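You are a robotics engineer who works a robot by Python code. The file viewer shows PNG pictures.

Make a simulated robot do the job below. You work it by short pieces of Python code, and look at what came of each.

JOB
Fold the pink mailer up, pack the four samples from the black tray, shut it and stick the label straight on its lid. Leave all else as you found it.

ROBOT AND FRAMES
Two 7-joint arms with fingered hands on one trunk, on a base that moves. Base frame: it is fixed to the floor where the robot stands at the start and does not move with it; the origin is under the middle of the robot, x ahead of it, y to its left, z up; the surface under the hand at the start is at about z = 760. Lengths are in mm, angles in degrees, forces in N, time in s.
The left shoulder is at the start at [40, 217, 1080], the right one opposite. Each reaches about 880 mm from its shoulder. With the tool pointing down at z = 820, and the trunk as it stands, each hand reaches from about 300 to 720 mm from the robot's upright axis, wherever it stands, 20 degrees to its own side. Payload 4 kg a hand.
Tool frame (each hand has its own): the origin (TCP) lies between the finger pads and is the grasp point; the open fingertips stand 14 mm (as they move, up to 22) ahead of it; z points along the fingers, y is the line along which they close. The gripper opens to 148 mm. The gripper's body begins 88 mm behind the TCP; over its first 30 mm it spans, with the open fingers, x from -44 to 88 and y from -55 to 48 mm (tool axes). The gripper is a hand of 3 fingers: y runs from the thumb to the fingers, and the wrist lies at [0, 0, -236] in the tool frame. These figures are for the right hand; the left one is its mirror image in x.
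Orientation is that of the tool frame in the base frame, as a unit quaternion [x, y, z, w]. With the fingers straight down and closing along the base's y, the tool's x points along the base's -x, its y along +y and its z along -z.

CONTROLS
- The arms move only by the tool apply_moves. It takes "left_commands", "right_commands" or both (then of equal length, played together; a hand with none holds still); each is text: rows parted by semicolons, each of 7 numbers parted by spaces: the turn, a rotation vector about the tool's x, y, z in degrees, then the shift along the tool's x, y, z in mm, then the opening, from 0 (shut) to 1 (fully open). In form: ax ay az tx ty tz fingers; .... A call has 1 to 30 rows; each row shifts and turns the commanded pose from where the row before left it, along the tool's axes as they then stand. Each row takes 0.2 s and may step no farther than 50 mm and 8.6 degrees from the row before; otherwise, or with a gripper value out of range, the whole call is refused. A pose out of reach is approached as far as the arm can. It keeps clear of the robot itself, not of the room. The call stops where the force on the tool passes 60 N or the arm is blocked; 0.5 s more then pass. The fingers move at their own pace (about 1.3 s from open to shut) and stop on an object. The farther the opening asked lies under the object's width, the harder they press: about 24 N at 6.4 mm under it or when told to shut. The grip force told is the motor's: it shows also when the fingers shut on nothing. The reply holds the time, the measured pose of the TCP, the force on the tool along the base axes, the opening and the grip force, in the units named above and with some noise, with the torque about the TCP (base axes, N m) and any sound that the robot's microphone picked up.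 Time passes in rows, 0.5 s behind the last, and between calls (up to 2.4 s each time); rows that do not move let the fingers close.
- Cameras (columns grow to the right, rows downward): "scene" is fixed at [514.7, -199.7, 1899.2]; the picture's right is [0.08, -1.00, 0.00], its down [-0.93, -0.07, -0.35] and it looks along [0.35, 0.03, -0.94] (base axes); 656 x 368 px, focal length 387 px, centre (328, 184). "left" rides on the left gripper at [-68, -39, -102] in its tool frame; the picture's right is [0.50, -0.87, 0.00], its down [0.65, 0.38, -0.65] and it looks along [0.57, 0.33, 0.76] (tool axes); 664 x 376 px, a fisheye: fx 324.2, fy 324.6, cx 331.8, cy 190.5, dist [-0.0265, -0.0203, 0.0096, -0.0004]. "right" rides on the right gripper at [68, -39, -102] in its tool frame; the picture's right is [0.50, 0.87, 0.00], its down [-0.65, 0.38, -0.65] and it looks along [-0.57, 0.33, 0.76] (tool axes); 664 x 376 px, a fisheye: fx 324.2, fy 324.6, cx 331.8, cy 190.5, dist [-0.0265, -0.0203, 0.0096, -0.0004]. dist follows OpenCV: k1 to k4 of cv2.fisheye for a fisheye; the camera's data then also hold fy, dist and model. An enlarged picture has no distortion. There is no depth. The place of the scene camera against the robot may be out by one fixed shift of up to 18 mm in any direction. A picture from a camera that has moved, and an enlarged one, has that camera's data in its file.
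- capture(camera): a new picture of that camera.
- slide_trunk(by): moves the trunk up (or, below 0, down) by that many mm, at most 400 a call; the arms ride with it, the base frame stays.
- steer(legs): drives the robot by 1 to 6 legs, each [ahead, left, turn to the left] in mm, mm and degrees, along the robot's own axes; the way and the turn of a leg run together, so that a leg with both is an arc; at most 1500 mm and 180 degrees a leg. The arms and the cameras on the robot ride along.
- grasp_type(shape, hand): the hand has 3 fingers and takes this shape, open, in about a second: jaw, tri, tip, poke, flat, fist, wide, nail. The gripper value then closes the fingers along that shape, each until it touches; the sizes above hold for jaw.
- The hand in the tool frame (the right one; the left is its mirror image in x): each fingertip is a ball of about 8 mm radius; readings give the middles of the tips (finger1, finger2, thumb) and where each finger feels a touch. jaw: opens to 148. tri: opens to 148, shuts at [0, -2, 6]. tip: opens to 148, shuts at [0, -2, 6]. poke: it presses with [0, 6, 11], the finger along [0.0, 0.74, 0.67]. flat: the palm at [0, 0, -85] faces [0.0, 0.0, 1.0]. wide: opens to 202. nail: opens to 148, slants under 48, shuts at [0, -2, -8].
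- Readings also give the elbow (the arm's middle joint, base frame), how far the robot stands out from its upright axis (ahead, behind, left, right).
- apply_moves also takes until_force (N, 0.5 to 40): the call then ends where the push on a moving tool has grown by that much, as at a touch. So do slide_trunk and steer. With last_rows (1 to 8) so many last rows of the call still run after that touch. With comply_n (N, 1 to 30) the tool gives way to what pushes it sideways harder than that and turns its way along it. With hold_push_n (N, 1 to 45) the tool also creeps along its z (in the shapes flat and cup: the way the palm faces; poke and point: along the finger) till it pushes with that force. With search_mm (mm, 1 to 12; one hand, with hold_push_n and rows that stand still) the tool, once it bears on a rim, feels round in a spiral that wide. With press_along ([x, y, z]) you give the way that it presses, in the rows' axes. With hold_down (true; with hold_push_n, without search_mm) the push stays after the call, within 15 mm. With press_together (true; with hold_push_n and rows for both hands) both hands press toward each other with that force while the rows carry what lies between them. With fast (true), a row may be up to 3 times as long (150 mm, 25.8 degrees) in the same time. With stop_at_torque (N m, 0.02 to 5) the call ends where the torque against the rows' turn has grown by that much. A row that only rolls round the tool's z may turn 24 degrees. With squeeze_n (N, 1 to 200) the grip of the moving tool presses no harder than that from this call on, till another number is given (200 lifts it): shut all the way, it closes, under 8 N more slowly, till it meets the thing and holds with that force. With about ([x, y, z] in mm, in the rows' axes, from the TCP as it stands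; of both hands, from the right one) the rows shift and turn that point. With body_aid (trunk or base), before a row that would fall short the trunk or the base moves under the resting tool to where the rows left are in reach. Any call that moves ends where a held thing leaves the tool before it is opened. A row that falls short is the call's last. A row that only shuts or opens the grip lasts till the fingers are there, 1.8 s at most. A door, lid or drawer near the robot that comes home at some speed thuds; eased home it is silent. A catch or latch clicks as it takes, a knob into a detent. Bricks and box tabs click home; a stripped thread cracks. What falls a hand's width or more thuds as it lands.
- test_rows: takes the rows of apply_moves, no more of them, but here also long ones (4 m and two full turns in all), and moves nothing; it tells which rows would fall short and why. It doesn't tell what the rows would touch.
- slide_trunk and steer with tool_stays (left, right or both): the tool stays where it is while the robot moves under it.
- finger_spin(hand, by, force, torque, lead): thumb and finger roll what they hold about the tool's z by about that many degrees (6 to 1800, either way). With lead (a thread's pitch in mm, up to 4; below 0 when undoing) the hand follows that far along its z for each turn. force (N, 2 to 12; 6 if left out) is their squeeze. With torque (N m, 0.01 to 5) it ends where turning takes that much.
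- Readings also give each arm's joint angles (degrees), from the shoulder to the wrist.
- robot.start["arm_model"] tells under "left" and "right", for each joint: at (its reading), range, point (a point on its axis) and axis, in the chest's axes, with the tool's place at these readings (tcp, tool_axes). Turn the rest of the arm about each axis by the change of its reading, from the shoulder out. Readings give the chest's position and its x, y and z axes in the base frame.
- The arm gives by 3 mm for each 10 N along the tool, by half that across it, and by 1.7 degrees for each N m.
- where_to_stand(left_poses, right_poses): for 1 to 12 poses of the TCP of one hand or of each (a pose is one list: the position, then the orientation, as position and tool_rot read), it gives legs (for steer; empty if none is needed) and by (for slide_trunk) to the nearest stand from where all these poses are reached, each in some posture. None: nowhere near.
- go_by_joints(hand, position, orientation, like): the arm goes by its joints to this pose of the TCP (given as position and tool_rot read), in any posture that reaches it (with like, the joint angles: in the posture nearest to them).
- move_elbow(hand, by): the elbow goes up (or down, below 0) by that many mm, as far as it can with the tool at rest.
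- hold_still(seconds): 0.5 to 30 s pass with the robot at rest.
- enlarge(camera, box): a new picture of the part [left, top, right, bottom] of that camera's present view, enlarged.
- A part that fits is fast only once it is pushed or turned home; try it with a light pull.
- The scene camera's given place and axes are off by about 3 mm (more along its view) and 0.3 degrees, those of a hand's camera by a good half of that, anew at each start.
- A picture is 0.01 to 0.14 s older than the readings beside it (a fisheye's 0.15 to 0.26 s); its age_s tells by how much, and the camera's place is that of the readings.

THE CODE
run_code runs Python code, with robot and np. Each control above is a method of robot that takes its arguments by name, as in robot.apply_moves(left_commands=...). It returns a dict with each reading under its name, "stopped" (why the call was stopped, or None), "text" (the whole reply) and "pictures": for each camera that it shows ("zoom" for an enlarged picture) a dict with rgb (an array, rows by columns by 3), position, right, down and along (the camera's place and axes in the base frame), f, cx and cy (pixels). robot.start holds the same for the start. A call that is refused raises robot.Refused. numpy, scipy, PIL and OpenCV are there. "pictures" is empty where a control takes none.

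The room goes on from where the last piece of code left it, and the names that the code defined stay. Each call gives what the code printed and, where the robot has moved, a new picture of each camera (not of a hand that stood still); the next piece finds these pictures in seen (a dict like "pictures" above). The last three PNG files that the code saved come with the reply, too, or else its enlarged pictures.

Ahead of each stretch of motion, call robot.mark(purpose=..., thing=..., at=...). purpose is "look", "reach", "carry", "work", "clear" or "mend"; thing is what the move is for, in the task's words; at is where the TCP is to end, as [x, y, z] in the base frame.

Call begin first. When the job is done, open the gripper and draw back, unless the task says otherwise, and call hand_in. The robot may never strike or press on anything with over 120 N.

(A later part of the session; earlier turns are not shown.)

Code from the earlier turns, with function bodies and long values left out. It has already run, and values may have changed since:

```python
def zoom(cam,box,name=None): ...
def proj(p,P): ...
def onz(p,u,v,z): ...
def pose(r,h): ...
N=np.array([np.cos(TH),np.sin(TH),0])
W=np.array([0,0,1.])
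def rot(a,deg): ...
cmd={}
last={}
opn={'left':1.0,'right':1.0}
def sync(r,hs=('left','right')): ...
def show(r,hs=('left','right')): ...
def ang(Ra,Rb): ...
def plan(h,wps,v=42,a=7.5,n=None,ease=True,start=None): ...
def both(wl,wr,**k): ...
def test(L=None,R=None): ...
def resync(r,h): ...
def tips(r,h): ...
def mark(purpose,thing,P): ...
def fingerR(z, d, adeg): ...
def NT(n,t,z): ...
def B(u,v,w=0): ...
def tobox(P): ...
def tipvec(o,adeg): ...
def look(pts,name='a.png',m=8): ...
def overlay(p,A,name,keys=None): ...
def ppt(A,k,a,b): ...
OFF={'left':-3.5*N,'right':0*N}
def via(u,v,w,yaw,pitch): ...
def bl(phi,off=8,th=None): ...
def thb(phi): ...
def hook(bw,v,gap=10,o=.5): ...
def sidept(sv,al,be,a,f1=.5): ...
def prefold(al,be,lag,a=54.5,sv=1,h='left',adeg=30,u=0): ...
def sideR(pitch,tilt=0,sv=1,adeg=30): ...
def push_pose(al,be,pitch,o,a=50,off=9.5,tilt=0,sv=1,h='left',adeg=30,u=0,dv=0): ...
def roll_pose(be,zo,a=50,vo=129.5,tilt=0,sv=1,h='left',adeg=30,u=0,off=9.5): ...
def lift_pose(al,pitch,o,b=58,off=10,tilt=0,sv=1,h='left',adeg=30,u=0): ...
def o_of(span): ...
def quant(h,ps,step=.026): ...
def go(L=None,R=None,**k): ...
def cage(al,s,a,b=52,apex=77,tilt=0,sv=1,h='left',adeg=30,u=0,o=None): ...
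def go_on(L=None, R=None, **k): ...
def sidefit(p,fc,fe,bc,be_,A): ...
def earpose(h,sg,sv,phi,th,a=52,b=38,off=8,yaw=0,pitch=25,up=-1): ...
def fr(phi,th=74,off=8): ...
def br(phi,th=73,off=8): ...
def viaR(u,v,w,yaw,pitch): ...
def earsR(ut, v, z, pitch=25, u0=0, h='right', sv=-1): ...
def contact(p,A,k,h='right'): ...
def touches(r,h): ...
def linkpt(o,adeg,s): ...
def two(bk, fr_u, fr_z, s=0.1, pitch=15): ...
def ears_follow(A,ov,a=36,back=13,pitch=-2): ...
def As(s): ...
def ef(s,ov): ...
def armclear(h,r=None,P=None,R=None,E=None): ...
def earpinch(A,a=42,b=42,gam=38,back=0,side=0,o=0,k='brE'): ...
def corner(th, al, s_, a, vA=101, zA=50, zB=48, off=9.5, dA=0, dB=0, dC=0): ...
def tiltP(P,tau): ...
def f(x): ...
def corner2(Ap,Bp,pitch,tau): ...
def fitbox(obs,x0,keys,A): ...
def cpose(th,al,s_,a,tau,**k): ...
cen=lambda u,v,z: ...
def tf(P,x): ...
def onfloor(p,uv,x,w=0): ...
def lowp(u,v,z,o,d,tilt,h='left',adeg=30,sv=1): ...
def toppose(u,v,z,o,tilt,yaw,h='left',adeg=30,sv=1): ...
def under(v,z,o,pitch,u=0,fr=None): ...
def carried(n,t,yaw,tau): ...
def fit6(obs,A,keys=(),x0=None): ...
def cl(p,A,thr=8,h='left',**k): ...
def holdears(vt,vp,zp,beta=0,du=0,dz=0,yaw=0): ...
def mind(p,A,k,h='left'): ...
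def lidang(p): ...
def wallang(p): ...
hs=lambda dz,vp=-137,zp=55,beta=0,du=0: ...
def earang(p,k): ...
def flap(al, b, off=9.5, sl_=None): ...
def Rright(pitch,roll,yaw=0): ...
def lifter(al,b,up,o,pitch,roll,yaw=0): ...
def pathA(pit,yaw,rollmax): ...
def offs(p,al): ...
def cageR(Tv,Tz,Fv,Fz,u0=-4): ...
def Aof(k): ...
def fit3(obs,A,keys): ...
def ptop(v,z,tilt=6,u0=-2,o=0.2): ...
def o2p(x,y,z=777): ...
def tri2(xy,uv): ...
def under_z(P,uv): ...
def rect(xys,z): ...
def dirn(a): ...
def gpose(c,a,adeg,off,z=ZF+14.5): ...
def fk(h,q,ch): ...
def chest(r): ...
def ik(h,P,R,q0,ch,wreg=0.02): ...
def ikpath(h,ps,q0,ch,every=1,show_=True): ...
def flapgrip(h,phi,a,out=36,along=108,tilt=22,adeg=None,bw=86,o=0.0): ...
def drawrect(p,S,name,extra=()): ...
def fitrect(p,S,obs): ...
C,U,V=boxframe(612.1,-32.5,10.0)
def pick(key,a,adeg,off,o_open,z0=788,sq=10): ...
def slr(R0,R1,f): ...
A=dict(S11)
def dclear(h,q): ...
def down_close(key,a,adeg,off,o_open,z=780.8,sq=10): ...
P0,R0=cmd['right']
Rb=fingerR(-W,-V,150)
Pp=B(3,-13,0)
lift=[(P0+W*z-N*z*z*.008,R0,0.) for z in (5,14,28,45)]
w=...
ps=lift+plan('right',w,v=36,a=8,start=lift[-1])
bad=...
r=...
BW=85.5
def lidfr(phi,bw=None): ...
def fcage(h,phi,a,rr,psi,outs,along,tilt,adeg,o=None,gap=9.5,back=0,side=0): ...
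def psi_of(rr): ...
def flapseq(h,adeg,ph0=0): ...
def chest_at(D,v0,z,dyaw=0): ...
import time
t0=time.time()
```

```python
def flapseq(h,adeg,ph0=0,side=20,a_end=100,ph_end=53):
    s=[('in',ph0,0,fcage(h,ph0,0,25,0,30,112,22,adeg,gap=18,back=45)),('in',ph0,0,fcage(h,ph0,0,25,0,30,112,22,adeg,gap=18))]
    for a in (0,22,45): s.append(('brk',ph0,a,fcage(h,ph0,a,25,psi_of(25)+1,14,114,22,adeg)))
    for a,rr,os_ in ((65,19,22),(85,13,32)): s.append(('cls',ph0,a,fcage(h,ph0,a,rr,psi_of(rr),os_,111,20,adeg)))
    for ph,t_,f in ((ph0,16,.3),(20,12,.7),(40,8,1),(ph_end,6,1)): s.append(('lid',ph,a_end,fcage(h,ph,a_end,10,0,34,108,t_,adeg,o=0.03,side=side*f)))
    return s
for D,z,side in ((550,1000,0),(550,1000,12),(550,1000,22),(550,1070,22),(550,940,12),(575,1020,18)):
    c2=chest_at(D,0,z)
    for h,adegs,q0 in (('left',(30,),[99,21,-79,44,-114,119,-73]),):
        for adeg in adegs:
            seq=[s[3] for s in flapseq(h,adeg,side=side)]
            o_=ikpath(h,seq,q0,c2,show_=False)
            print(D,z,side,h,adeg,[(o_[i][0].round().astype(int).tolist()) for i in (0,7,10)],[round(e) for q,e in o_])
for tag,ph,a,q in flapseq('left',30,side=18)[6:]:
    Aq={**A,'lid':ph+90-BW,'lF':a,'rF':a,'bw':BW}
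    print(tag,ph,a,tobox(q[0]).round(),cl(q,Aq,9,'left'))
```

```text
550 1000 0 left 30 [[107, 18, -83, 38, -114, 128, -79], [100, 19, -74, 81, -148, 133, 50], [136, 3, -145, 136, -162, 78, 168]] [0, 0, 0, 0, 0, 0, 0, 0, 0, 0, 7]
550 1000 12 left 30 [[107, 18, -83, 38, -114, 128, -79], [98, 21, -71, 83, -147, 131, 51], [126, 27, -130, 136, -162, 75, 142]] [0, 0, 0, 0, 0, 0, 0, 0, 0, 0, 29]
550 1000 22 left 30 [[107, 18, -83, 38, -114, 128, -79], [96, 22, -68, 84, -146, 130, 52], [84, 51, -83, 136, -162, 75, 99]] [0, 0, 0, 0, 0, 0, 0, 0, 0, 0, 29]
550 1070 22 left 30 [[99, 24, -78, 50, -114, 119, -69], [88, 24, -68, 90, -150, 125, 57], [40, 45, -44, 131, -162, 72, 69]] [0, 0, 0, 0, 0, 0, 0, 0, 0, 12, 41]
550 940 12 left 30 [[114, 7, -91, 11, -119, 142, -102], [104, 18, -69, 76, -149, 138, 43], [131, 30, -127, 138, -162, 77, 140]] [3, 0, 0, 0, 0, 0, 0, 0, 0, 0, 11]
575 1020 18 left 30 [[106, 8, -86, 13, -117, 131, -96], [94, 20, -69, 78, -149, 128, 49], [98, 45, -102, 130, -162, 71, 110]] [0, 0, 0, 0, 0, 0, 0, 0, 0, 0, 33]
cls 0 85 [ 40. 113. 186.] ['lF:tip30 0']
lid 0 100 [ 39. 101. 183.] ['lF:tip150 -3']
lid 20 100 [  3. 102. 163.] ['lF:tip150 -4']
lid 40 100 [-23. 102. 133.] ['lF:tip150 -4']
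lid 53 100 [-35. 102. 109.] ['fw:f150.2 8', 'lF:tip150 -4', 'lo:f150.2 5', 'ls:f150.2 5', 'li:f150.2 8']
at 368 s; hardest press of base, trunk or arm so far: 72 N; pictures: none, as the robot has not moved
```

```python
for D,z,side,ae,pe in ((550,970,0,99,53),(565,990,0,99,53),(550,1000,0,98,50),(540,950,0,99,55),(560,970,0,99,55),(550,980,-6,99,55),(550,980,5,99,53)):
    c2=chest_at(D,0,z)
    for h,adeg,q0 in (('left',30,[99,21,-79,44,-114,119,-73]),):
        seq=[s[3] for s in flapseq(h,adeg,side=side,a_end=ae,ph_end=pe)]
        o_=ikpath(h,seq,q0,c2,show_=False)
        print(D,z,side,ae,pe,[(o_[i][0].round().astype(int).tolist()) for i in (0,1,9,10)],[round(e) for q,e in o_],tobox(fk(h,o_[-1][0],c2)[2]).round())
```

```text
550 970 0 99 53 [[111, 14, -87, 27, -115, 133, -88], [105, 18, -80, 41, -115, 125, -75], [105, 30, -90, 128, -162, 117, 96], [137, 9, -141, 138, -162, 81, 160]] [0, 0, 0, 0, 0, 0, 0, 0, 0, 0, 1] [-249.  257.  462.]
565 990 0 99 53 [[109, 8, -88, 13, -118, 135, -98], [103, 15, -80, 34, -117, 125, -79], [104, 30, -94, 126, -162, 112, 99], [136, 5, -145, 134, -162, 76, 165]] [0, 0, 0, 0, 0, 0, 0, 0, 0, 0, 5] [-257.  236.  477.]
550 1000 0 98 50 [[107, 18, -83, 38, -114, 128, -79], [102, 20, -79, 46, -114, 121, -70], [106, 30, -98, 130, -162, 111, 103], [133, 11, -140, 136, -162, 80, 157]] [0, 0, 0, 0, 0, 0, 0, 0, 0, 0, 0] [-233.  266.  473.]
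540 950 0 99 55 [[113, 15, -87, 29, -115, 135, -87], [107, 19, -81, 43, -115, 127, -74], [105, 30, -86, 129, -162, 123, 92], [141, 7, -142, 140, -162, 81, 164]] [0, 0, 0, 0, 0, 0, 0, 0, 0, 0, 1] [-256.  244.  460.]
560 970 0 99 55 [[111, 7, -89, 11, -118, 138, -100], [105, 15, -80, 33, -117, 128, -81], [104, 30, -90, 126, -162, 116, 95], [139, 4, -145, 136, -162, 77, 166]] [2, 0, 0, 0, 0, 0, 0, 0, 0, 0, 5] [-264.  230.  470.]
550 980 -6 99 55 [[110, 16, -85, 31, -115, 131, -84], [104, 19, -80, 43, -115, 124, -73], [108, 26, -95, 126, -162, 122, 98], [131, 8, -136, 136, -162, 95, 153]] [0, 0, 0, 0, 0, 0, 0, 0, 0, 0, 0] [-223.  245.  444.]
550 980 5 99 53 [[110, 16, -85, 31, -115, 131, -84], [104, 19, -80, 43, -115, 124, -73], [102, 34, -89, 130, -162, 110, 98], [136, 13, -141, 137, -162, 76, 158]] [0, 0, 0, 0, 0, 0, 0, 0, 0, 0, 13] [-247.  280.  465.]
at 368 s; hardest press of base, trunk or arm so far: 72 N; pictures: none, as the robot has not moved
```

```python
r=last['r']; x_,y_,hd=r['robot x, y, heading']; cur=np.array([x_,y_,0.])
tgt=B(-550,0); tgt[2]=0; hd1=np.degrees(np.arctan2(U[1],U[0])); dy=hd1-hd; DZ=-85
dl=rot(W,-hd-dy/2)@(tgt-cur); print('leg',dl.round(1),dy)
def back_to_now(q):
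    Rz=rot(W,-dy); return cur+Rz@(q[0]-tgt)-W*DZ,Rz@q[1],q[2]
preL=fcage('left',0,0,25,0,30,112,22,30,gap=18,back=50); preR=fcage('right',0,0,25,0,30,112,22,150,gap=18,back=50)
iL,iR=back_to_now(preL),back_to_now(preR); print(tobox(iL[0]).round(),tobox(iR[0]).round())
resync(r,'right'); sync(r,['left']); P0,R0=cmd['right']
first=[(P0+W*1.5,R0,.6)]
wr=[(P0+W*35,R0,.6),(B(-5,-60,130),R0,.45),(B(0,-190,235),slr(R0,iR[1],.55),.3),iR]
RL0=cmd['left'][1]
wl=[(B(40,235,265),slr(RL0,iL[1],.6),.2),iL]
print(ang(RL0,iL[1]),ang(R0,iR[1]))
n=max(len(plan('left',wl,a=8)),len(plan('right',wr,a=8,start=first[0])))
L=plan('left',wl,a=8,n=n); Rr=plan('right',wr,a=8,n=n,start=first[0])
Aq={**A,'lid':4.5,'bw':BW}
print([(i,cl(a_,Aq,12,'left'),cl(b_,Aq,12,'right')) for i,(a_,b_) in enumerate(zip(L,Rr)) if cl(a_,Aq,12,'left') or cl(b_,Aq,12,'right')])
test(L,Rr)
for h,ps_ in (('left',L),('right',Rr)): ikpath(h,ps_,r[h+'_joint angles'],chest(r),every=6)
```

```text
leg [-73.6 -40.3   0. ] 10.299999999999999
[176.  76. 319.] [ 123. -234.  319.]
156.5382019576901 101.9108145319593
[(0, [], ['lid:f30.1 10']), (1, [], ['lid:f30.1 11']), (5, [], ['lid:f30.1 10', 'tuck:f30.1 10']), (6, [], ['lid:f30.1 11'])]
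test 21 every row is in reach
left fingertips at the last pose, as now bent (base frame): [[782.0, -80.0, 1069.0], [751.0, -88.0, 1075.0], [776.0, -111.0, 1082.0]]
right fingertips at the last pose, as now bent (base frame): [[720.0, -434.0, 1062.0], [686.0, -390.0, 1076.0], [737.0, -361.0, 1091.0]]
0 [ 51.  71. -33. 106. -99. 107.  93.] err 0 elbow [ 303.  475. 1005.]
6 [  73.   63.  -46.   96. -106.  126.   40.] err 0 elbow [ 361.  452. 1037.]
12 [  93.   54.  -63.   85. -113.  135.  -12.] err 0 elbow [ 414.  416. 1097.]
18 [ 107.   28.  -78.   52. -117.  132.  -65.] err 0 elbow [ 500.  280. 1173.]
20 [ 109.   15.  -84.   30. -117.  132.  -86.] err 0 elbow [ 517.  203. 1194.]
0 [ 103.    5. -109.   88. -101.   87. -107.] err 0 elbow [ 535. -303. 1146.]
6 [ 113.   22. -107.   91.  -93.   96. -104.] err 0 elbow [ 502. -406. 1200.]
12 [ 117.   32. -106.   86.  -87.  102.  -86.] err 0 elbow [ 468. -469. 1212.]
18 [ 117.   23. -108.   50.  -84.  113.  -79.] err 0 elbow [ 489. -415. 1223.]
20 [ 115.   14. -112.   27.  -86.  123.  -86.] err 0 elbow [ 508. -357. 1216.]
at 368 s; hardest press of base, trunk or arm so far: 72 N; pictures: scene
```

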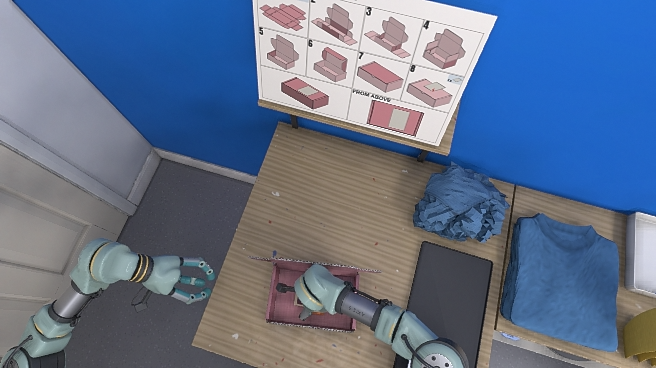

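```python
mark('clear','sample DRY SWATCHES',P0+W*60)
r=go(R=first,quiet=True)
mark('reach','pink mailer, dust flaps',preR[0])
r=go(L=L,R=Rr)
if not r['stopped']:
    r=robot.steer(legs=[[round(float(dl[0]),1),round(float(dl[1]),1),round(float(dy),1)]]); print(r['stopped'],r['robot x, y, heading'],tgt,hd1)
    sync(r)
    for h,q in (('left',preL),('right',preR)): print(h,(pose(r,h)[0]+W*DZ-q[0]).round(1),cl((pose(r,h)[0]+W*DZ+OFF[h],pose(r,h)[1],.23),Aq,20,h))
    last['r']=r
```

```text
t 374.6 stopped: None
  left P [ 770.2  -89.5 1077.6] nt [ 771.98   72.59 1077.6 ] F(n,t,w) [ 0.25  0.26 -0.3 ] tq [ 0.02 -0.03  0.03] w 29.1 g 0.1 q [ 110.   18.  -84.   36. -115.  131.  -82.]
     err [-0.23 -0.04 -2.11] [ 0.23 -0.06 -0.  ]
  right P [ 709.8 -395.3 1080.3] nt [ 776.48 -239.09 1080.3 ] F(n,t,w) [-0.5   0.41 -0.2 ] tq [0.02 0.01 0.  ] w 33.3 g 0.2 q [ 116.   15. -111.   31.  -86.  121.  -83.]
     err [3.01 2.24 0.59] [-0.28  0.11 -0.21]
  >> left joints allow a turn about the tool's z of: [90.0, -270.0]
  >> right joints allow a turn about the tool's z of: [260.0, -90.0]
  >> hardest press of base, trunk or arm so far: 72 N
  >> stops so far: 2, the hardest at 61 N
None [36.8, -139.9, -1.9] [  42.3  -139.86    0.  ] -2.0000000000000013
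left [ 0.  -0.1 -3. ] []
right [ 2.3  2.1 -2. ] []
at 376 s; hardest press of base, trunk or arm so far: 72 N; pictures: scene, right, left
```

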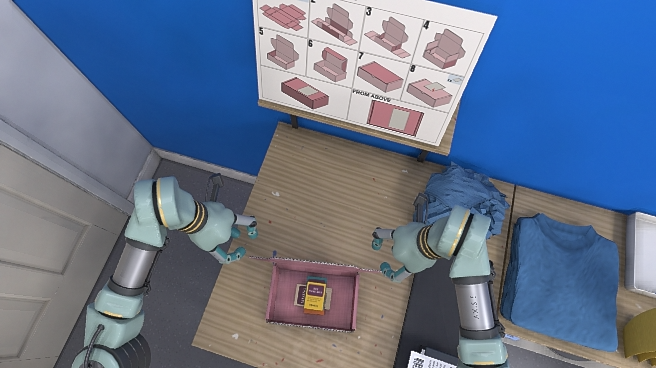

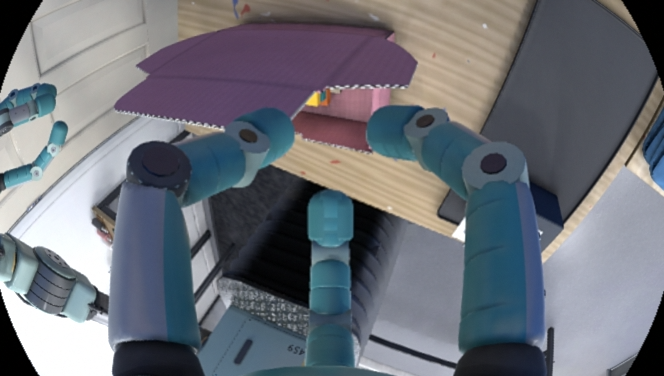

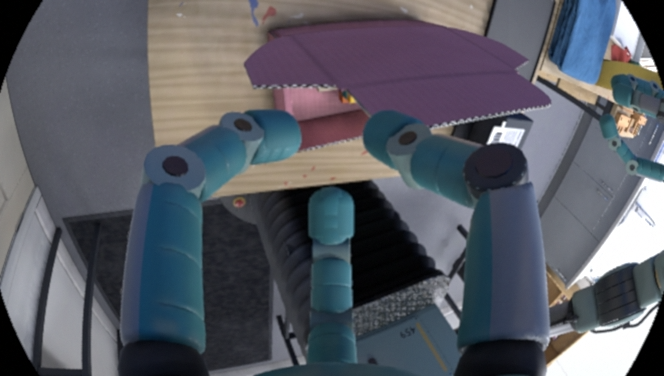

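```python
zl0=zoom('left',[230,0,570,200]); zr0=zoom('right',[100,0,440,200])
r=robot.slide_trunk(by=DZ); sync(r); show(r); print(r['chest position'])
zl=zoom('left',[150,0,500,260]); zr=zoom('right',[170,0,520,260])
overlay(zl,Aq,'a.png',['lid','lF','tuck','bw','ls']); overlay(zr,Aq,'b.png',['lid','rF','tuck','bw','rs'])
p=look([B(-80,-175,0),B(100,175,0),B(-80,175,200),B(100,-175,280)]); overlay(p,Aq,'c.png',['lid','lF','rF','tuck','fw','ls','rs'])
```

```text
t 378.1 stopped: None
  left P [677.2  -5.1 995.2] nt [663.46 135.81 995.2 ] F(n,t,w) [0.08 0.12 0.  ] tq [0.03 0.01 0.01] w 29.1 g 0.0 q [ 110.   18.  -84.   35. -115.  131.  -82.]
     err [0. 0. 0.] [0. 0. 0.]
  right P [ 669.1 -317.4  995.2] nt [ 720.47 -171.35  995.2 ] F(n,t,w) [-0.29 -0.57 -0.3 ] tq [-0.05 -0.02  0.03] w 33.3 g 0.1 q [ 116.   14. -111.   30.  -86.  122.  -83.]
     err [0. 0. 0.] [0. 0. 0.]
  >> hardest press of base, trunk or arm so far: 72 N
  >> stops so far: 2, the hardest at 61 N
[41.9, -140.3, 984.9]
at 378 s; hardest press of base, trunk or arm so far: 72 N; pictures: scene, right, left, b.png, a.png, c.png
```

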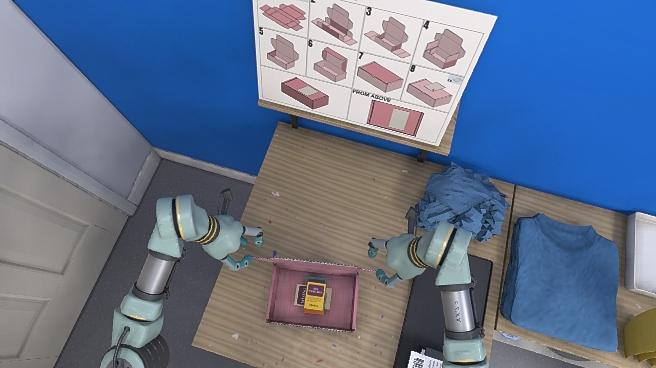

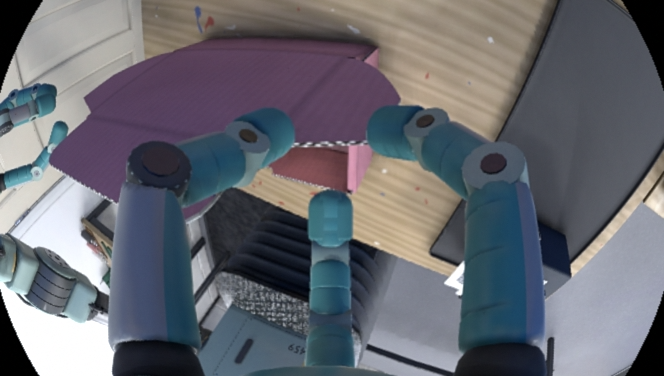

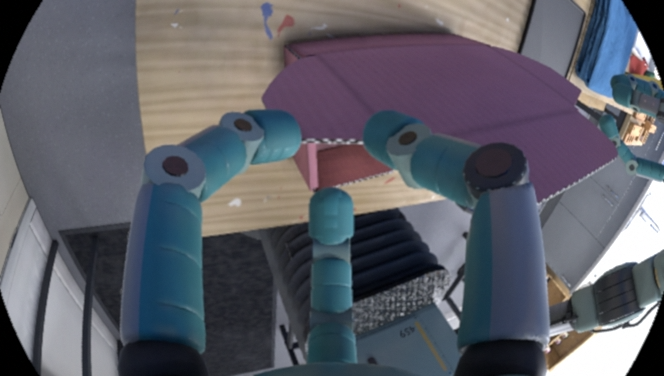

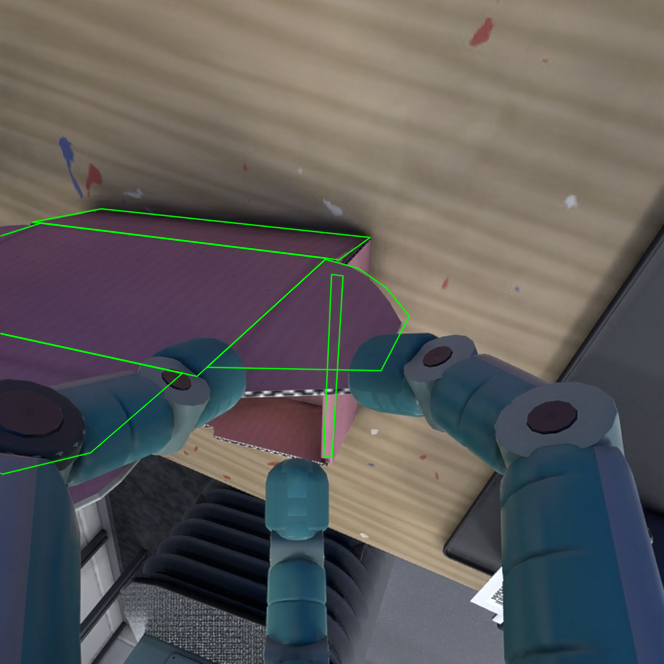

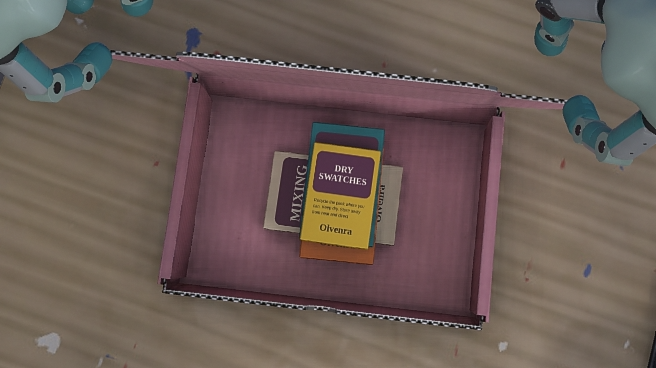

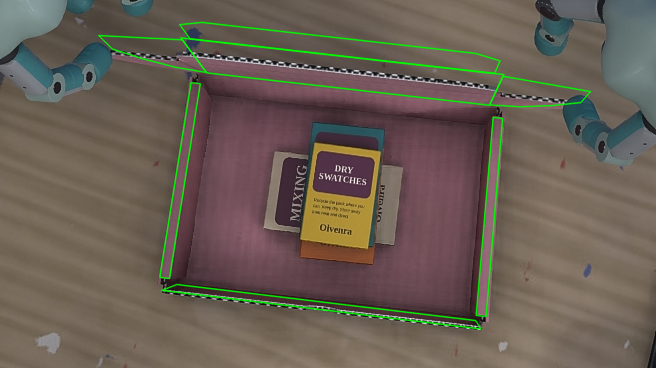

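```python
def edge_res(p,uvs,Ax,k,ab0,ab1):
    a_=proj(p,ppt(Ax,k,*ab0)); b_=proj(p,ppt(Ax,k,*ab1)); d=(b_-a_)/np.linalg.norm(b_-a_); nrm=np.array([-d[1],d[0]])
    return [float((np.array(uv)-a_)@nrm) for uv in uvs]
for lid in (8,9,10,11,12):
    Ax={**Aq,'lid':lid}
    print(lid,np.round(edge_res(p,[(220,57),(460,82)],Ax,'tuck',(64,-84),(64,84)),1),np.round(edge_res(p,[(140,54)],Ax,'lF',(0,134),(60,113)),1),np.round(edge_res(p,[(535,98)],Ax,'rF',(0,134),(60,113)),1),np.round(edge_res(zr,[(260,394),(340,392)],Ax,'rF',(0,134),(60,113)),1))
Aq['lid']=10
overlay(zl,Aq,'a.png',['lid','lF','tuck','bw','ls']); overlay(zr,Aq,'b.png',['lid','rF','tuck','bw','rs'])
```

```text
8 [-12.1  -9.8] [-5.3] [4.5] [8.2 5.9]
9 [-6.1 -3.8] [-2.] [1.1] [3.3 1.4]
10 [-0.1  2.3] [1.3] [-2.3] [-1.4 -3. ]
11 [5.9 8.3] [4.7] [-5.7] [-5.9 -7.2]
12 [11.9 14.4] [8.] [-9.2] [-10.3 -11.3]
at 378 s; hardest press of base, trunk or arm so far: 72 N; pictures: a.png, b.png
```

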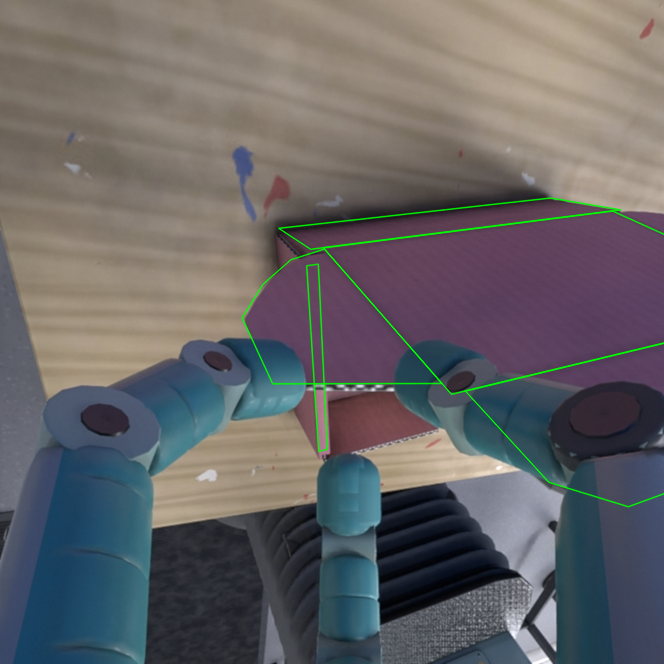

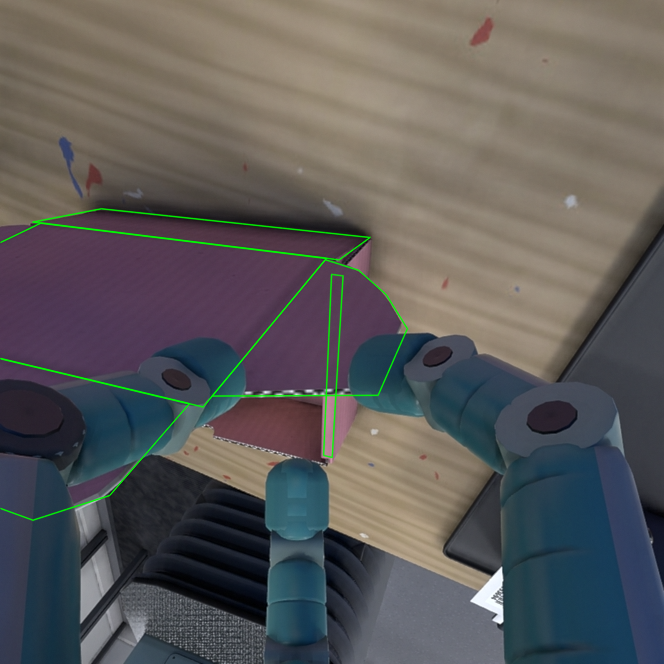

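```python
PH0=5.3; AD=dict(left=30,right=150); OFF['left']=-2.5*N
opn['left']=r['left_width']/148; opn['right']=0.23
def stageA(h):
    ad=AD[h]; pm=psi_of(25)
    w=[fcage(h,PH0,0,25,0,30,112,22,ad,gap=18.5,back=28),fcage(h,PH0,0,25,6,28,112,22,ad,gap=18,back=8),fcage(h,PH0,0,25,20,21,113,22,ad,gap=14)]
    return w
def stageB(h,a1=45):
    ad=AD[h]; pm=psi_of(25)
    return [fcage(h,PH0,0,25,26,18,113.5,22,ad,gap=12),fcage(h,PH0,0,25,pm-2,14,114,22,ad,gap=10)]+[fcage(h,PH0,a,25,pm-1,14,114,22,ad) for a in np.arange(4,a1+.1,5.125)]
L,Rr=both(stageA('left'),stageA('right'),v=14,a=6)
L+=stageB('left'); Rr+=stageB('right')
for a_,b_ in list(zip(L,Rr))[:-9]: print(tobox(a_[0]).round(),cl(a_,Aq,7,'left'),cl(b_,Aq,7,'right'))
test(L,Rr)
```

```text
[ 75. 155. 228.] [] []
[ 69. 151. 217.] [] []
[ 69. 146. 205.] [] []
[ 70. 142. 194.] [] []
[ 72. 140. 189.] ['lF:tip150 7'] ['rF:tip30 7']
[ 73. 138. 186.] ['lF:tip30 6'] ['rF:tip150 6']
[ 74. 138. 186.] ['lF:tip30 5'] ['rF:tip150 5']
[ 75. 137. 185.] ['lF:tip30 3'] ['rF:tip150 3']
[ 76. 135. 185.] ['lF:f150.3 0'] ['rF:f30.3 0']
test 18 every row is in reach
left fingertips at the last pose, as now bent (base frame): [[637.0, -12.0, 927.0], [644.0, -49.0, 941.0], [673.0, -21.0, 943.0]]
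right fingertips at the last pose, as now bent (base frame): [[626.0, -307.0, 925.0], [637.0, -269.0, 940.0], [666.0, -301.0, 943.0]]
at 378 s; hardest press of base, trunk or arm so far: 72 N; pictures: scene
```

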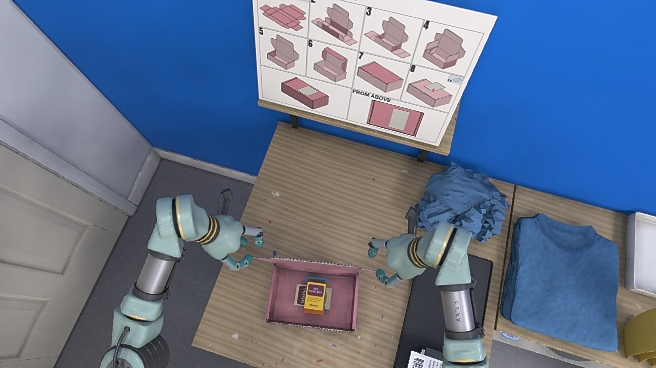

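```python
mark('reach','pink mailer, dust flaps',Rr[7][0])
r=go(L=L[:8],R=Rr[:8])
if not r['stopped'] and max(np.linalg.norm(r['left_ft_force']),np.linalg.norm(r['right_ft_force']))<4:
    mark('work','pink mailer, dust flaps',Rr[-1][0])
    r=go(L=L[8:],R=Rr[8:])
for h in ('left','right'): print(h,[tobox(t).round(1) for t in tips(r,h)],touches(r,h))
p=look([B(-80,-175,0),B(100,175,0),B(-80,175,200),B(100,-175,280)],'a.png')
```

```text
t 381.2 stopped: None
  left P [673.1 -23.9 942.6] nt [663.36 116.57 942.6 ] F(n,t,w) [ 0.1  -0.49  0.2 ] tq [ 0.04 -0.02 -0.03] w 33.2 g 0.1 q [ 100.   25.  -73.   58. -117.  118.  -37.]
     err [ 1.57  1.   -3.62] [-0.15  0.19 -0.19]
  right P [ 664.4 -296.7  945.4] nt [ 711.57 -152.08  945.4 ] F(n,t,w) [-0.3   0.45  0.6 ] tq [-0.03 -0.01  0.01] w 33.3 g 0.0 q [ 113.   24. -103.   58.  -85.   99.  -33.]
     err [-0.06  1.38 -0.82] [-0.16 -0.18 -0.07]
  >> left joints allow a turn about the tool's z of: [130.0, -230.0]
  >> right joints allow a turn about the tool's z of: [210.0, -130.0]
  >> hardest press of base, trunk or arm so far: 72 N
  >> stops so far: 2, the hardest at 61 N
t 383.8 stopped: None
  left P [647.5 -26.  942. ] nt [638.76 109.19 942.  ] F(n,t,w) [-0.15  0.68  0.8 ] tq [ 0.04 -0.01 -0.1 ] w 32.8 g 0.1 q [  94.   32.  -62.   88. -136.  116.   33.]
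     err [-1.36  0.   -1.63] [ 0.12  0.04 -0.3 ]
  right P [ 640.4 -294.9  942.1] nt [ 687.72 -155.31  942.1 ] F(n,t,w) [-0.49 -2.05  1.2 ] tq [-0.03  0.04  0.11] w 33.2 g 0.1 q [ 118.   33. -104.   87.  -96.   80.   46.]
     err [-1.51  0.5  -1.53] [-0.28  0.1   0.17]
  >> left_touch: [[-23.5, 22.3, -1.6], [19.5, 4.3, 5.1], -]
  >> right_touch: [[24.5, 21.9, -1.6], [-19.3, 6.5, 5.8], -]
  >> left joints allow a turn about the tool's z of: [210.0, -150.0]
  >> right joints allow a turn about the tool's z of: [130.0, -210.0]
  >> hardest press of base, trunk or arm so far: 72 N
  >> stops so far: 2, the hardest at 61 N
left [array([ 36.6, 146.7, 164.9]), array([ 47. , 109.7, 180.1]), array([ 76.5, 141.1, 182.2])] [array([ 24.7, 149.4, 168.4]), array([ 53.1, 114.5, 182.2]), None]
right [array([  37.6, -147.4,  164.9]), array([  48.9, -108.2,  179.9]), array([  77.6, -140.6,  181.7])] [array([  27.1, -149.5,  168.3]), array([  53.7, -112.9,  181. ]), None]
at 384 s; hardest press of base, trunk or arm so far: 72 N; pictures: scene, right, left, a.png
```

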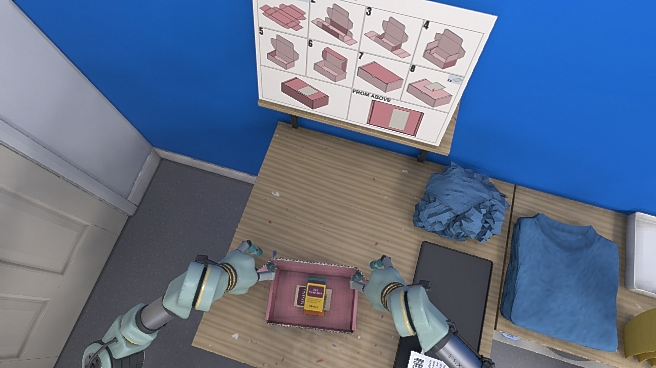

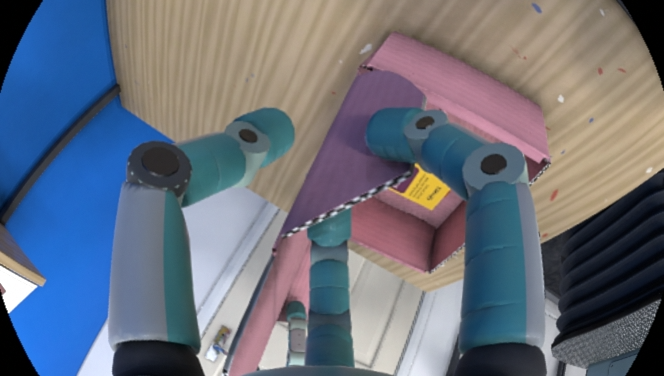

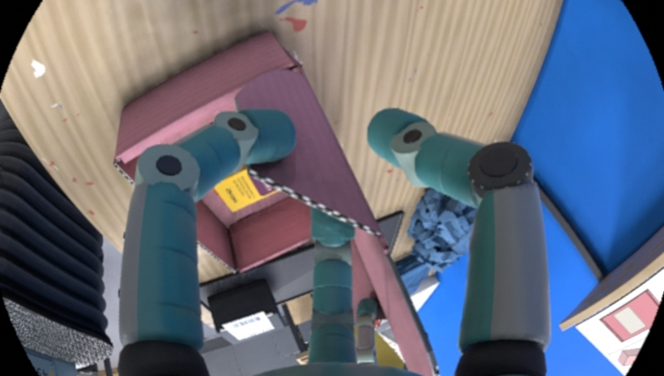

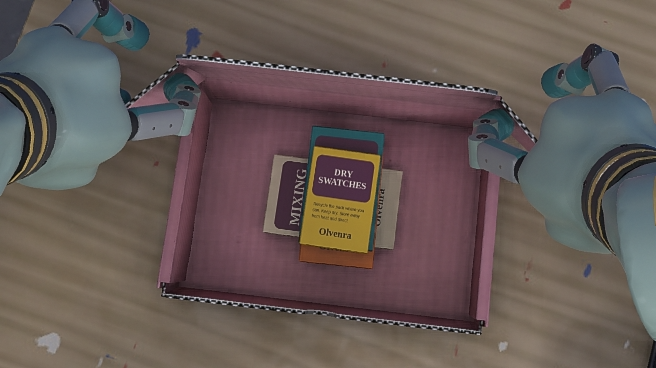

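```python
C=C-1.5*U
def stageC(h):
    ad=AD[h]
    s=[fcage(h,PH0,a,rr,psi_of(rr)-lag,os_,al,tl,ad) for a,rr,os_,al,tl,lag in ((50,25,15,113.5,22,1),(56,22.5,17,113,22,1),(62,20,20,112,21,1),(68,17.5,23,111.5,21,1),(76,15,27,111,20,0),(83,13.3,30,110,19,0))]
    s+=[fcage(h,PH0,88,11.8,0,33,109,18,ad,o=0.0)]*3
    return s
L,Rr=stageC('left'),stageC('right'); test(L,Rr)
mark('work','pink mailer, dust flaps',Rr[-1][0])
r=go(L=L,R=Rr,squeeze_n=14)
for h in ('left','right'): print(h,[tobox(t).round(1) for t in tips(r,h)],touches(r,h))
p=look([B(-80,-175,0),B(100,175,0),B(-80,175,200),B(100,-175,280)],'a.png')
```

```text
test 9 every row is in reach
left fingertips at the last pose, as now bent (base frame): [[608.0, -38.0, 927.0], [626.0, -75.0, 935.0], [648.0, -39.0, 944.0]]
right fingertips at the last pose, as now bent (base frame): [[601.0, -280.0, 926.0], [621.0, -243.0, 934.0], [640.0, -281.0, 943.0]]
t 386.2 stopped: None
  left P [624.3 -49.6 940.1] nt [620.97  81.28 940.1 ] F(n,t,w) [-0.16  3.65  0.6 ] tq [-0.02  0.02  0.03] w 17.5 g 13.8 q [ 102.   26.  -75.   94. -143.  124.   50.]
     err [ 0.18  0.56 -1.69] [ 0.13  0.   -0.08]
  right P [ 616.  -271.   940.6] nt [ 658.88 -137.    940.6 ] F(n,t,w) [ 1.55 -2.94  0.8 ] tq [ 0.06 -0.01 -0.04] w 17.2 g 13.5 q [ 124.   24. -110.   93. -106.   87.   68.]
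     err [-2.92 -1.42 -1.19] [-0.23  0.17  0.22]
  >> left_mean force: [0.01, 3.87, 0.18]
  >> left_touch: [[-3.3, 1.6, 1.4], [4.3, 0.8, 3.2], [1.8, -4.9, 3.1]]
  >> right_mean force: [0.35, -4.26, -0.05]
  >> right_touch: [[3.3, 0.3, 1.4], [-4.0, 1.4, 1.6], [-2.4, -4.5, 2.2]]
  >> left joints allow a turn about the tool's z of: [240.0, -130.0]
  >> right joints allow a turn about the tool's z of: [130.0, -240.0]
  >> hardest press of base, trunk or arm so far: 72 N
  >> stops so far: 2, the hardest at 61 N
left [array([ 25.9, 117.9, 176. ]), array([ 31. , 101.4, 177.9]), array([ 37.7, 115.1, 180.3])] [array([ 27.8, 112.7, 176.6]), array([ 32.4, 106.3, 176.7]), array([ 36. , 111.2, 178.3])]
right [array([  24.6, -117.8,  176.5]), array([  30.5, -101.6,  178.2]), array([  37.7, -114.6,  181.1])] [array([  28.3, -113.8,  177.6]), array([  30.6, -106.8,  178.4]), array([  35. , -111. ,  179.6])]
at 386 s; hardest press of base, trunk or arm so far: 72 N; pictures: scene, right, left, a.png
```

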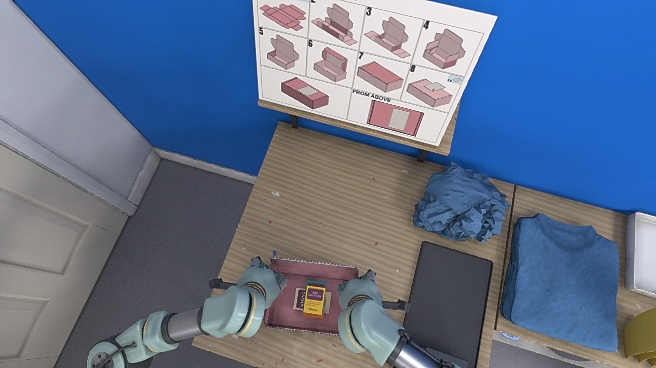

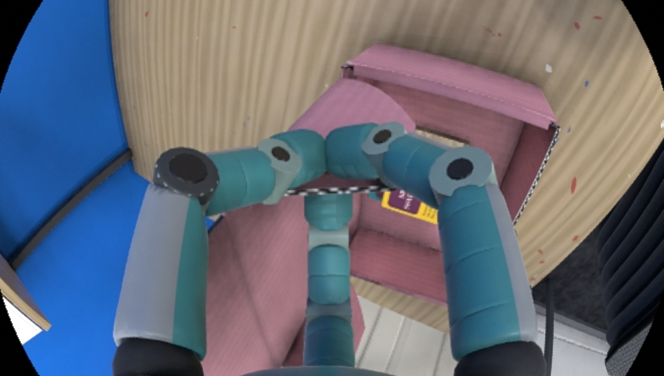

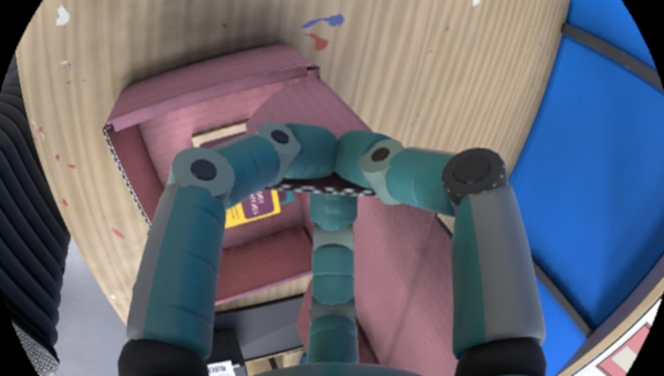

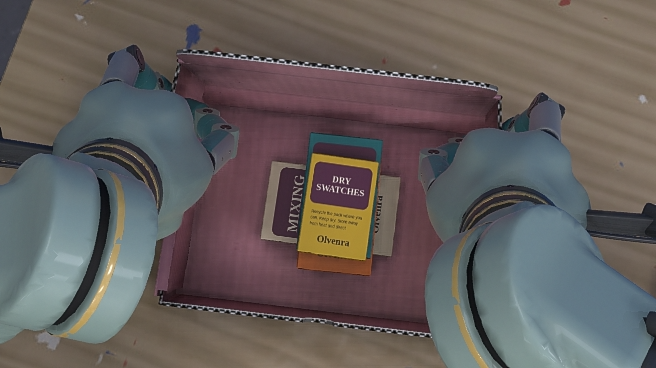

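```python
for uv in [(161,302),(320,319),(428,331),(178,92),(500,122)]: print(uv,tobox(onz(p,*uv,832)).round(1))
C_old=C.copy()
C=C-5.5*U+1.5*V
Aq.update(lF=85,rF=85,lid=7)
overlay(p,Aq,'c.png',['lid','lF','rF','tuck','fw','ls','rs'])
zl=zoom('left',[80,20,400,260]); zr=zoom('right',[260,20,580,260])
overlay(zl,Aq,'a.png',['lid','lF','fw','bw','ls']); overlay(zr,Aq,'b.png',['lid','rF','fw','bw','rs'])
```

```text
(161, 302) [-86.3 111.9  71. ]
(320, 319) [-84.8  -1.1  71. ]
(428, 331) [-84.1 -77.4  71. ]
(178, 92) [ 59.6 124.   71. ]
(500, 122) [  64.7 -115.3   71. ]
at 386 s; hardest press of base, trunk or arm so far: 72 N; pictures: c.png, a.png, b.png
```

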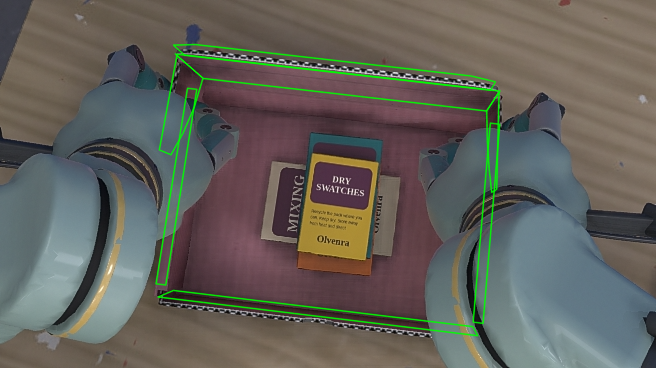

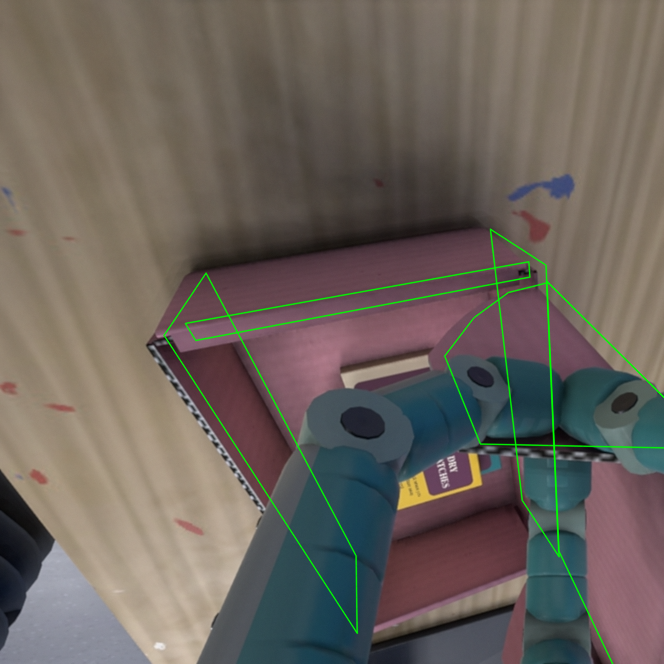

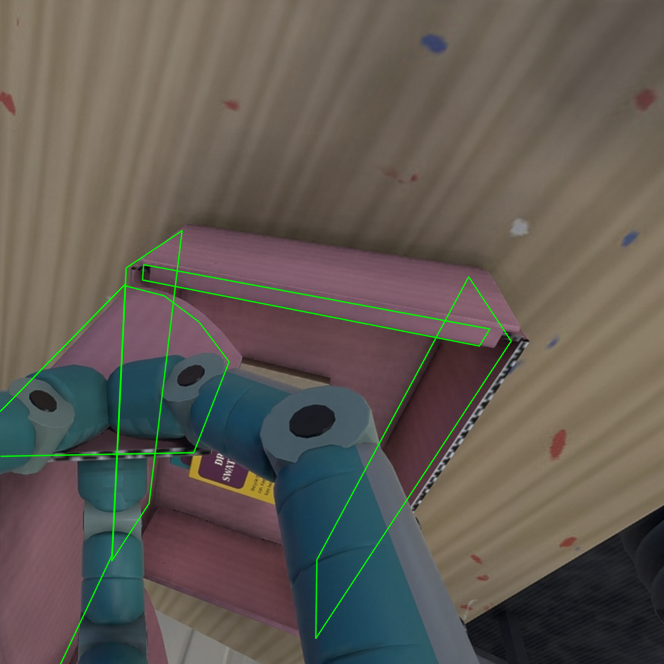

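```python
C=C-2.5*U; U=rot(W,0.5)@U; V=rot(W,0.5)@V
def lidpose(h,ph,a):
    t_=np.interp(ph,[3,20,40,54],[18,14,9,6]); sd=np.interp(ph,[3,30,54],[0,0,-4])
    return fcage(h,ph,a,11.8,0,33,109,t_,AD[h],o=0.0,side=sd)
for h in AD: print(h,(lidpose(h,2.7,88)[0]-cmd[h][0]).round(1),ang(lidpose(h,2.7,88)[1],cmd[h][1]))
seq=[(4,93),(6,98),(9,102)]+[(ph,103) for ph in (13,18,23,28,33,38,43,47,51,54)]
L=[lidpose('left',*s) for s in seq]; Rr=[lidpose('right',*s) for s in seq]
for s,a_,b_ in list(zip(seq,L,Rr))[2::2]:
    Ax={**Aq,'lid':s[0]+4.5,'lF':100,'rF':100}
    print(s,tobox(a_[0]).round(),cl((a_[0],a_[1],.05),Ax,9,'left',other=('right',b_[0],b_[1],.05)),dclear('right',b_))
test(L,Rr)
```

```text
left [-3.8  2.   1.9] 2.6476323570666884
right [-1.9  1.9  1.9] 2.6476323570666906
(9, 102) [ 23. 101. 178.] ['lF:tip150 -2'] [212, 182]
(18, 103) [  7. 101. 168.] ['lF:tip150 -3'] [198, 170]
(28, 103) [ -9. 101. 155.] ['lF:tip150 -3'] [174, 152]
(38, 103) [-22. 101. 140.] ['lid:f270.2 9', 'lF:tip150 -3'] [153, 128]
(47, 103) [-32. 101. 124.] ['lid:f270.2 8', 'lF:tip150 -3', 'tuck:palm 5'] [133, 106]
(54, 103) [-38. 101. 111.] ['lid:f270.2 7', 'lF:tip150 -3', 'tuck:palm 3'] [119, 90]
test 13 every row is in reach
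left fingertips at the last pose, as now bent (base frame): [[545.0, -50.0, 865.0], [551.0, -64.0, 871.0], [552.0, -49.0, 876.0]]
right fingertips at the last pose, as now bent (base frame): [[541.0, -260.0, 864.0], [547.0, -247.0, 871.0], [548.0, -261.0, 875.0]]
at 386 s; hardest press of base, trunk or arm so far: 72 N; pictures: scene
```

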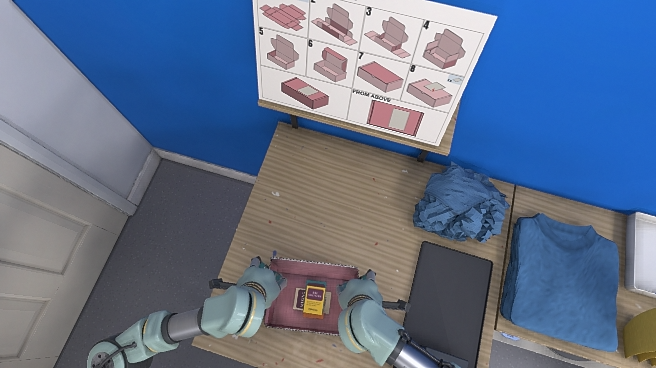

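```python
def lidpose0(h,ph,a):
    t_=np.interp(ph,[3,20,40,54],[18,14,10,8]); sd=np.interp(ph,[3,30,54],[0,0,-4])
    return fcage(h,ph,a,11.8,0,33,107,t_,AD[h],o=0.0,side=sd)
RES={h:cmd[h][0]-lidpose0(h,2.7,88)[0] for h in AD}; print(RES)
def lidpose(h,ph,a):
    q=lidpose0(h,ph,a); return q[0]+RES[h],q[1],q[2]
L=[lidpose('left',*s) for s in seq]; Rr=[lidpose('right',*s) for s in seq]
test(L,Rr)
mark('work','pink mailer, lid',Rr[7][0])
r=go(L=L[:8],R=Rr[:8])
for h in ('left','right'): print(h,[tobox(t).round(1) for t in tips(r,h)])
zl=zoom('left',[80,20,400,260]); zr=zoom('right',[260,20,580,260])
Ax={**Aq,'lid':37.5,'lF':100,'rF':100}
overlay(zl,Ax,'a.png',['lF','ls']); overlay(zr,Ax,'b.png',['rF','rs'])
```

```text
{'left': array([ 3.71, -1.95,  0.06]), 'right': array([ 1.8 , -1.9 ,  0.06])}
test 13 every row is in reach
left fingertips at the last pose, as now bent (base frame): [[550.0, -52.0, 864.0], [556.0, -66.0, 870.0], [557.0, -51.0, 875.0]]
right fingertips at the last pose, as now bent (base frame): [[544.0, -262.0, 863.0], [551.0, -249.0, 870.0], [551.0, -264.0, 874.0]]
t 388.3 stopped: None
  left P [573.6 -57.6 907.6] nt [573.04  62.92 907.6 ] F(n,t,w) [-1.08  3.65  0.9 ] tq [ 0.   -0.05  0.05] w 14.0 g 14.0 q [ 107.   29.  -91.  124. -157.  117.   99.]
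     err [-0.41  0.27  0.43] [ 0.2  -0.21  0.22]
  right P [ 567.3 -258.7  907.7] nt [ 608.69 -135.1   907.7 ] F(n,t,w) [-1.38 -4.59  4.2 ] tq [ 0.04 -0.1  -0.02] w 13.1 g 13.8 q [ 126.   25. -116.  124. -138.   87.  122.]
     err [-1.98  0.55  0.53] [ 0.1  -0.37 -0.19]
  >> left_touch: [-, [3.9, 1.4, 2.6], [1.3, -4.9, 1.9]]
  >> right_touch: [-, [-4.3, 1.3, 3.9], [-2.1, -5.1, 3.3]]
  >> left joints allow a turn about the tool's z of: [320.0, -80.0]
  >> right joints allow a turn about the tool's z of: [80.0, -320.0]
  >> hardest press of base, trunk or arm so far: 72 N
  >> stops so far: 2, the hardest at 61 N
left [array([-14.7, 103.6, 140.8]), array([ -6.8,  91. , 145.9]), array([ -4.5, 105.8, 149.6])]
right [array([ -14.6, -106.2,  142.1]), array([ -8.1, -94. , 145.6]), array([  -6.3, -107.5,  148.6])]
at 388 s; hardest press of base, trunk or arm so far: 72 N; pictures: scene, right, left, a.png, b.png
```

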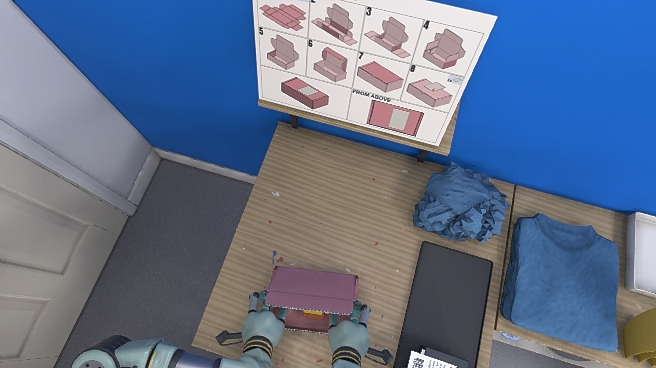

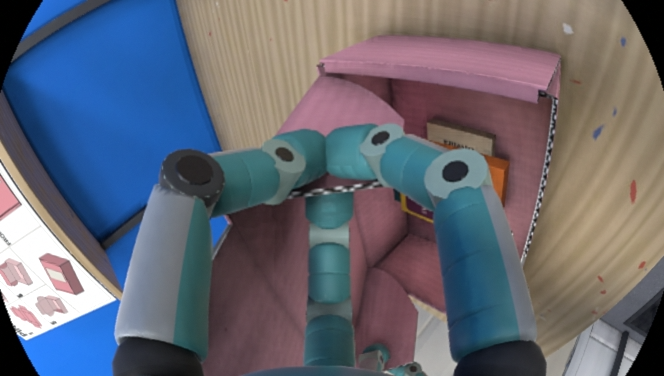

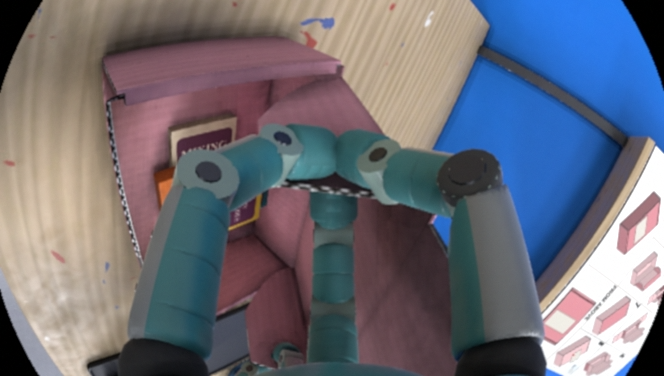

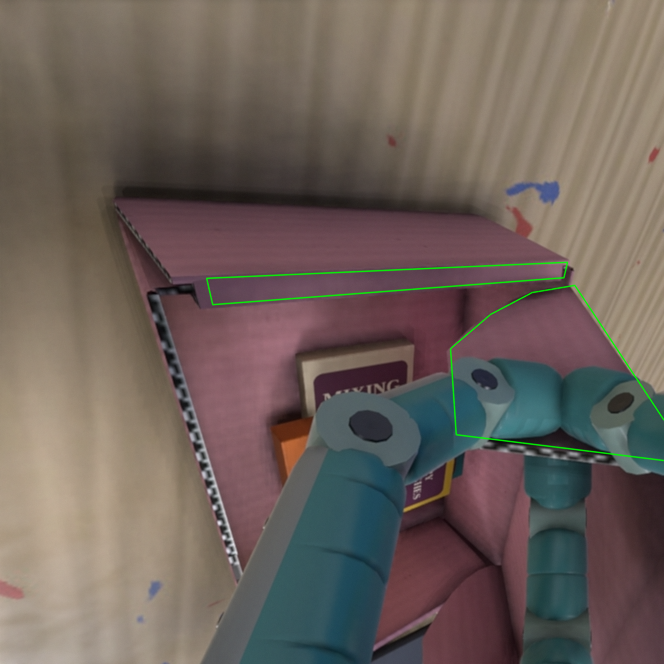

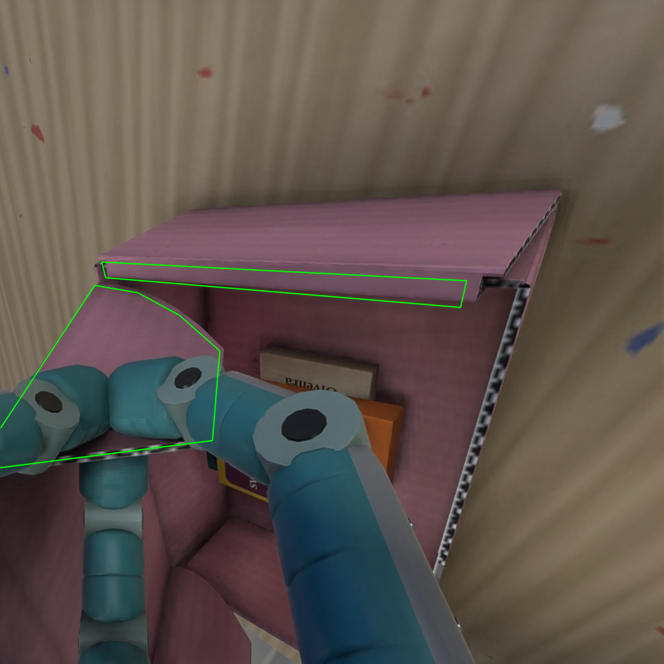

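```python
zr=zoom('right',[305,50,405,140],'b.png'); zl=zoom('left',[255,50,355,140],'a.png')
```

```text
at 388 s; hardest press of base, trunk or arm so far: 72 N; pictures: b.png, a.png
```

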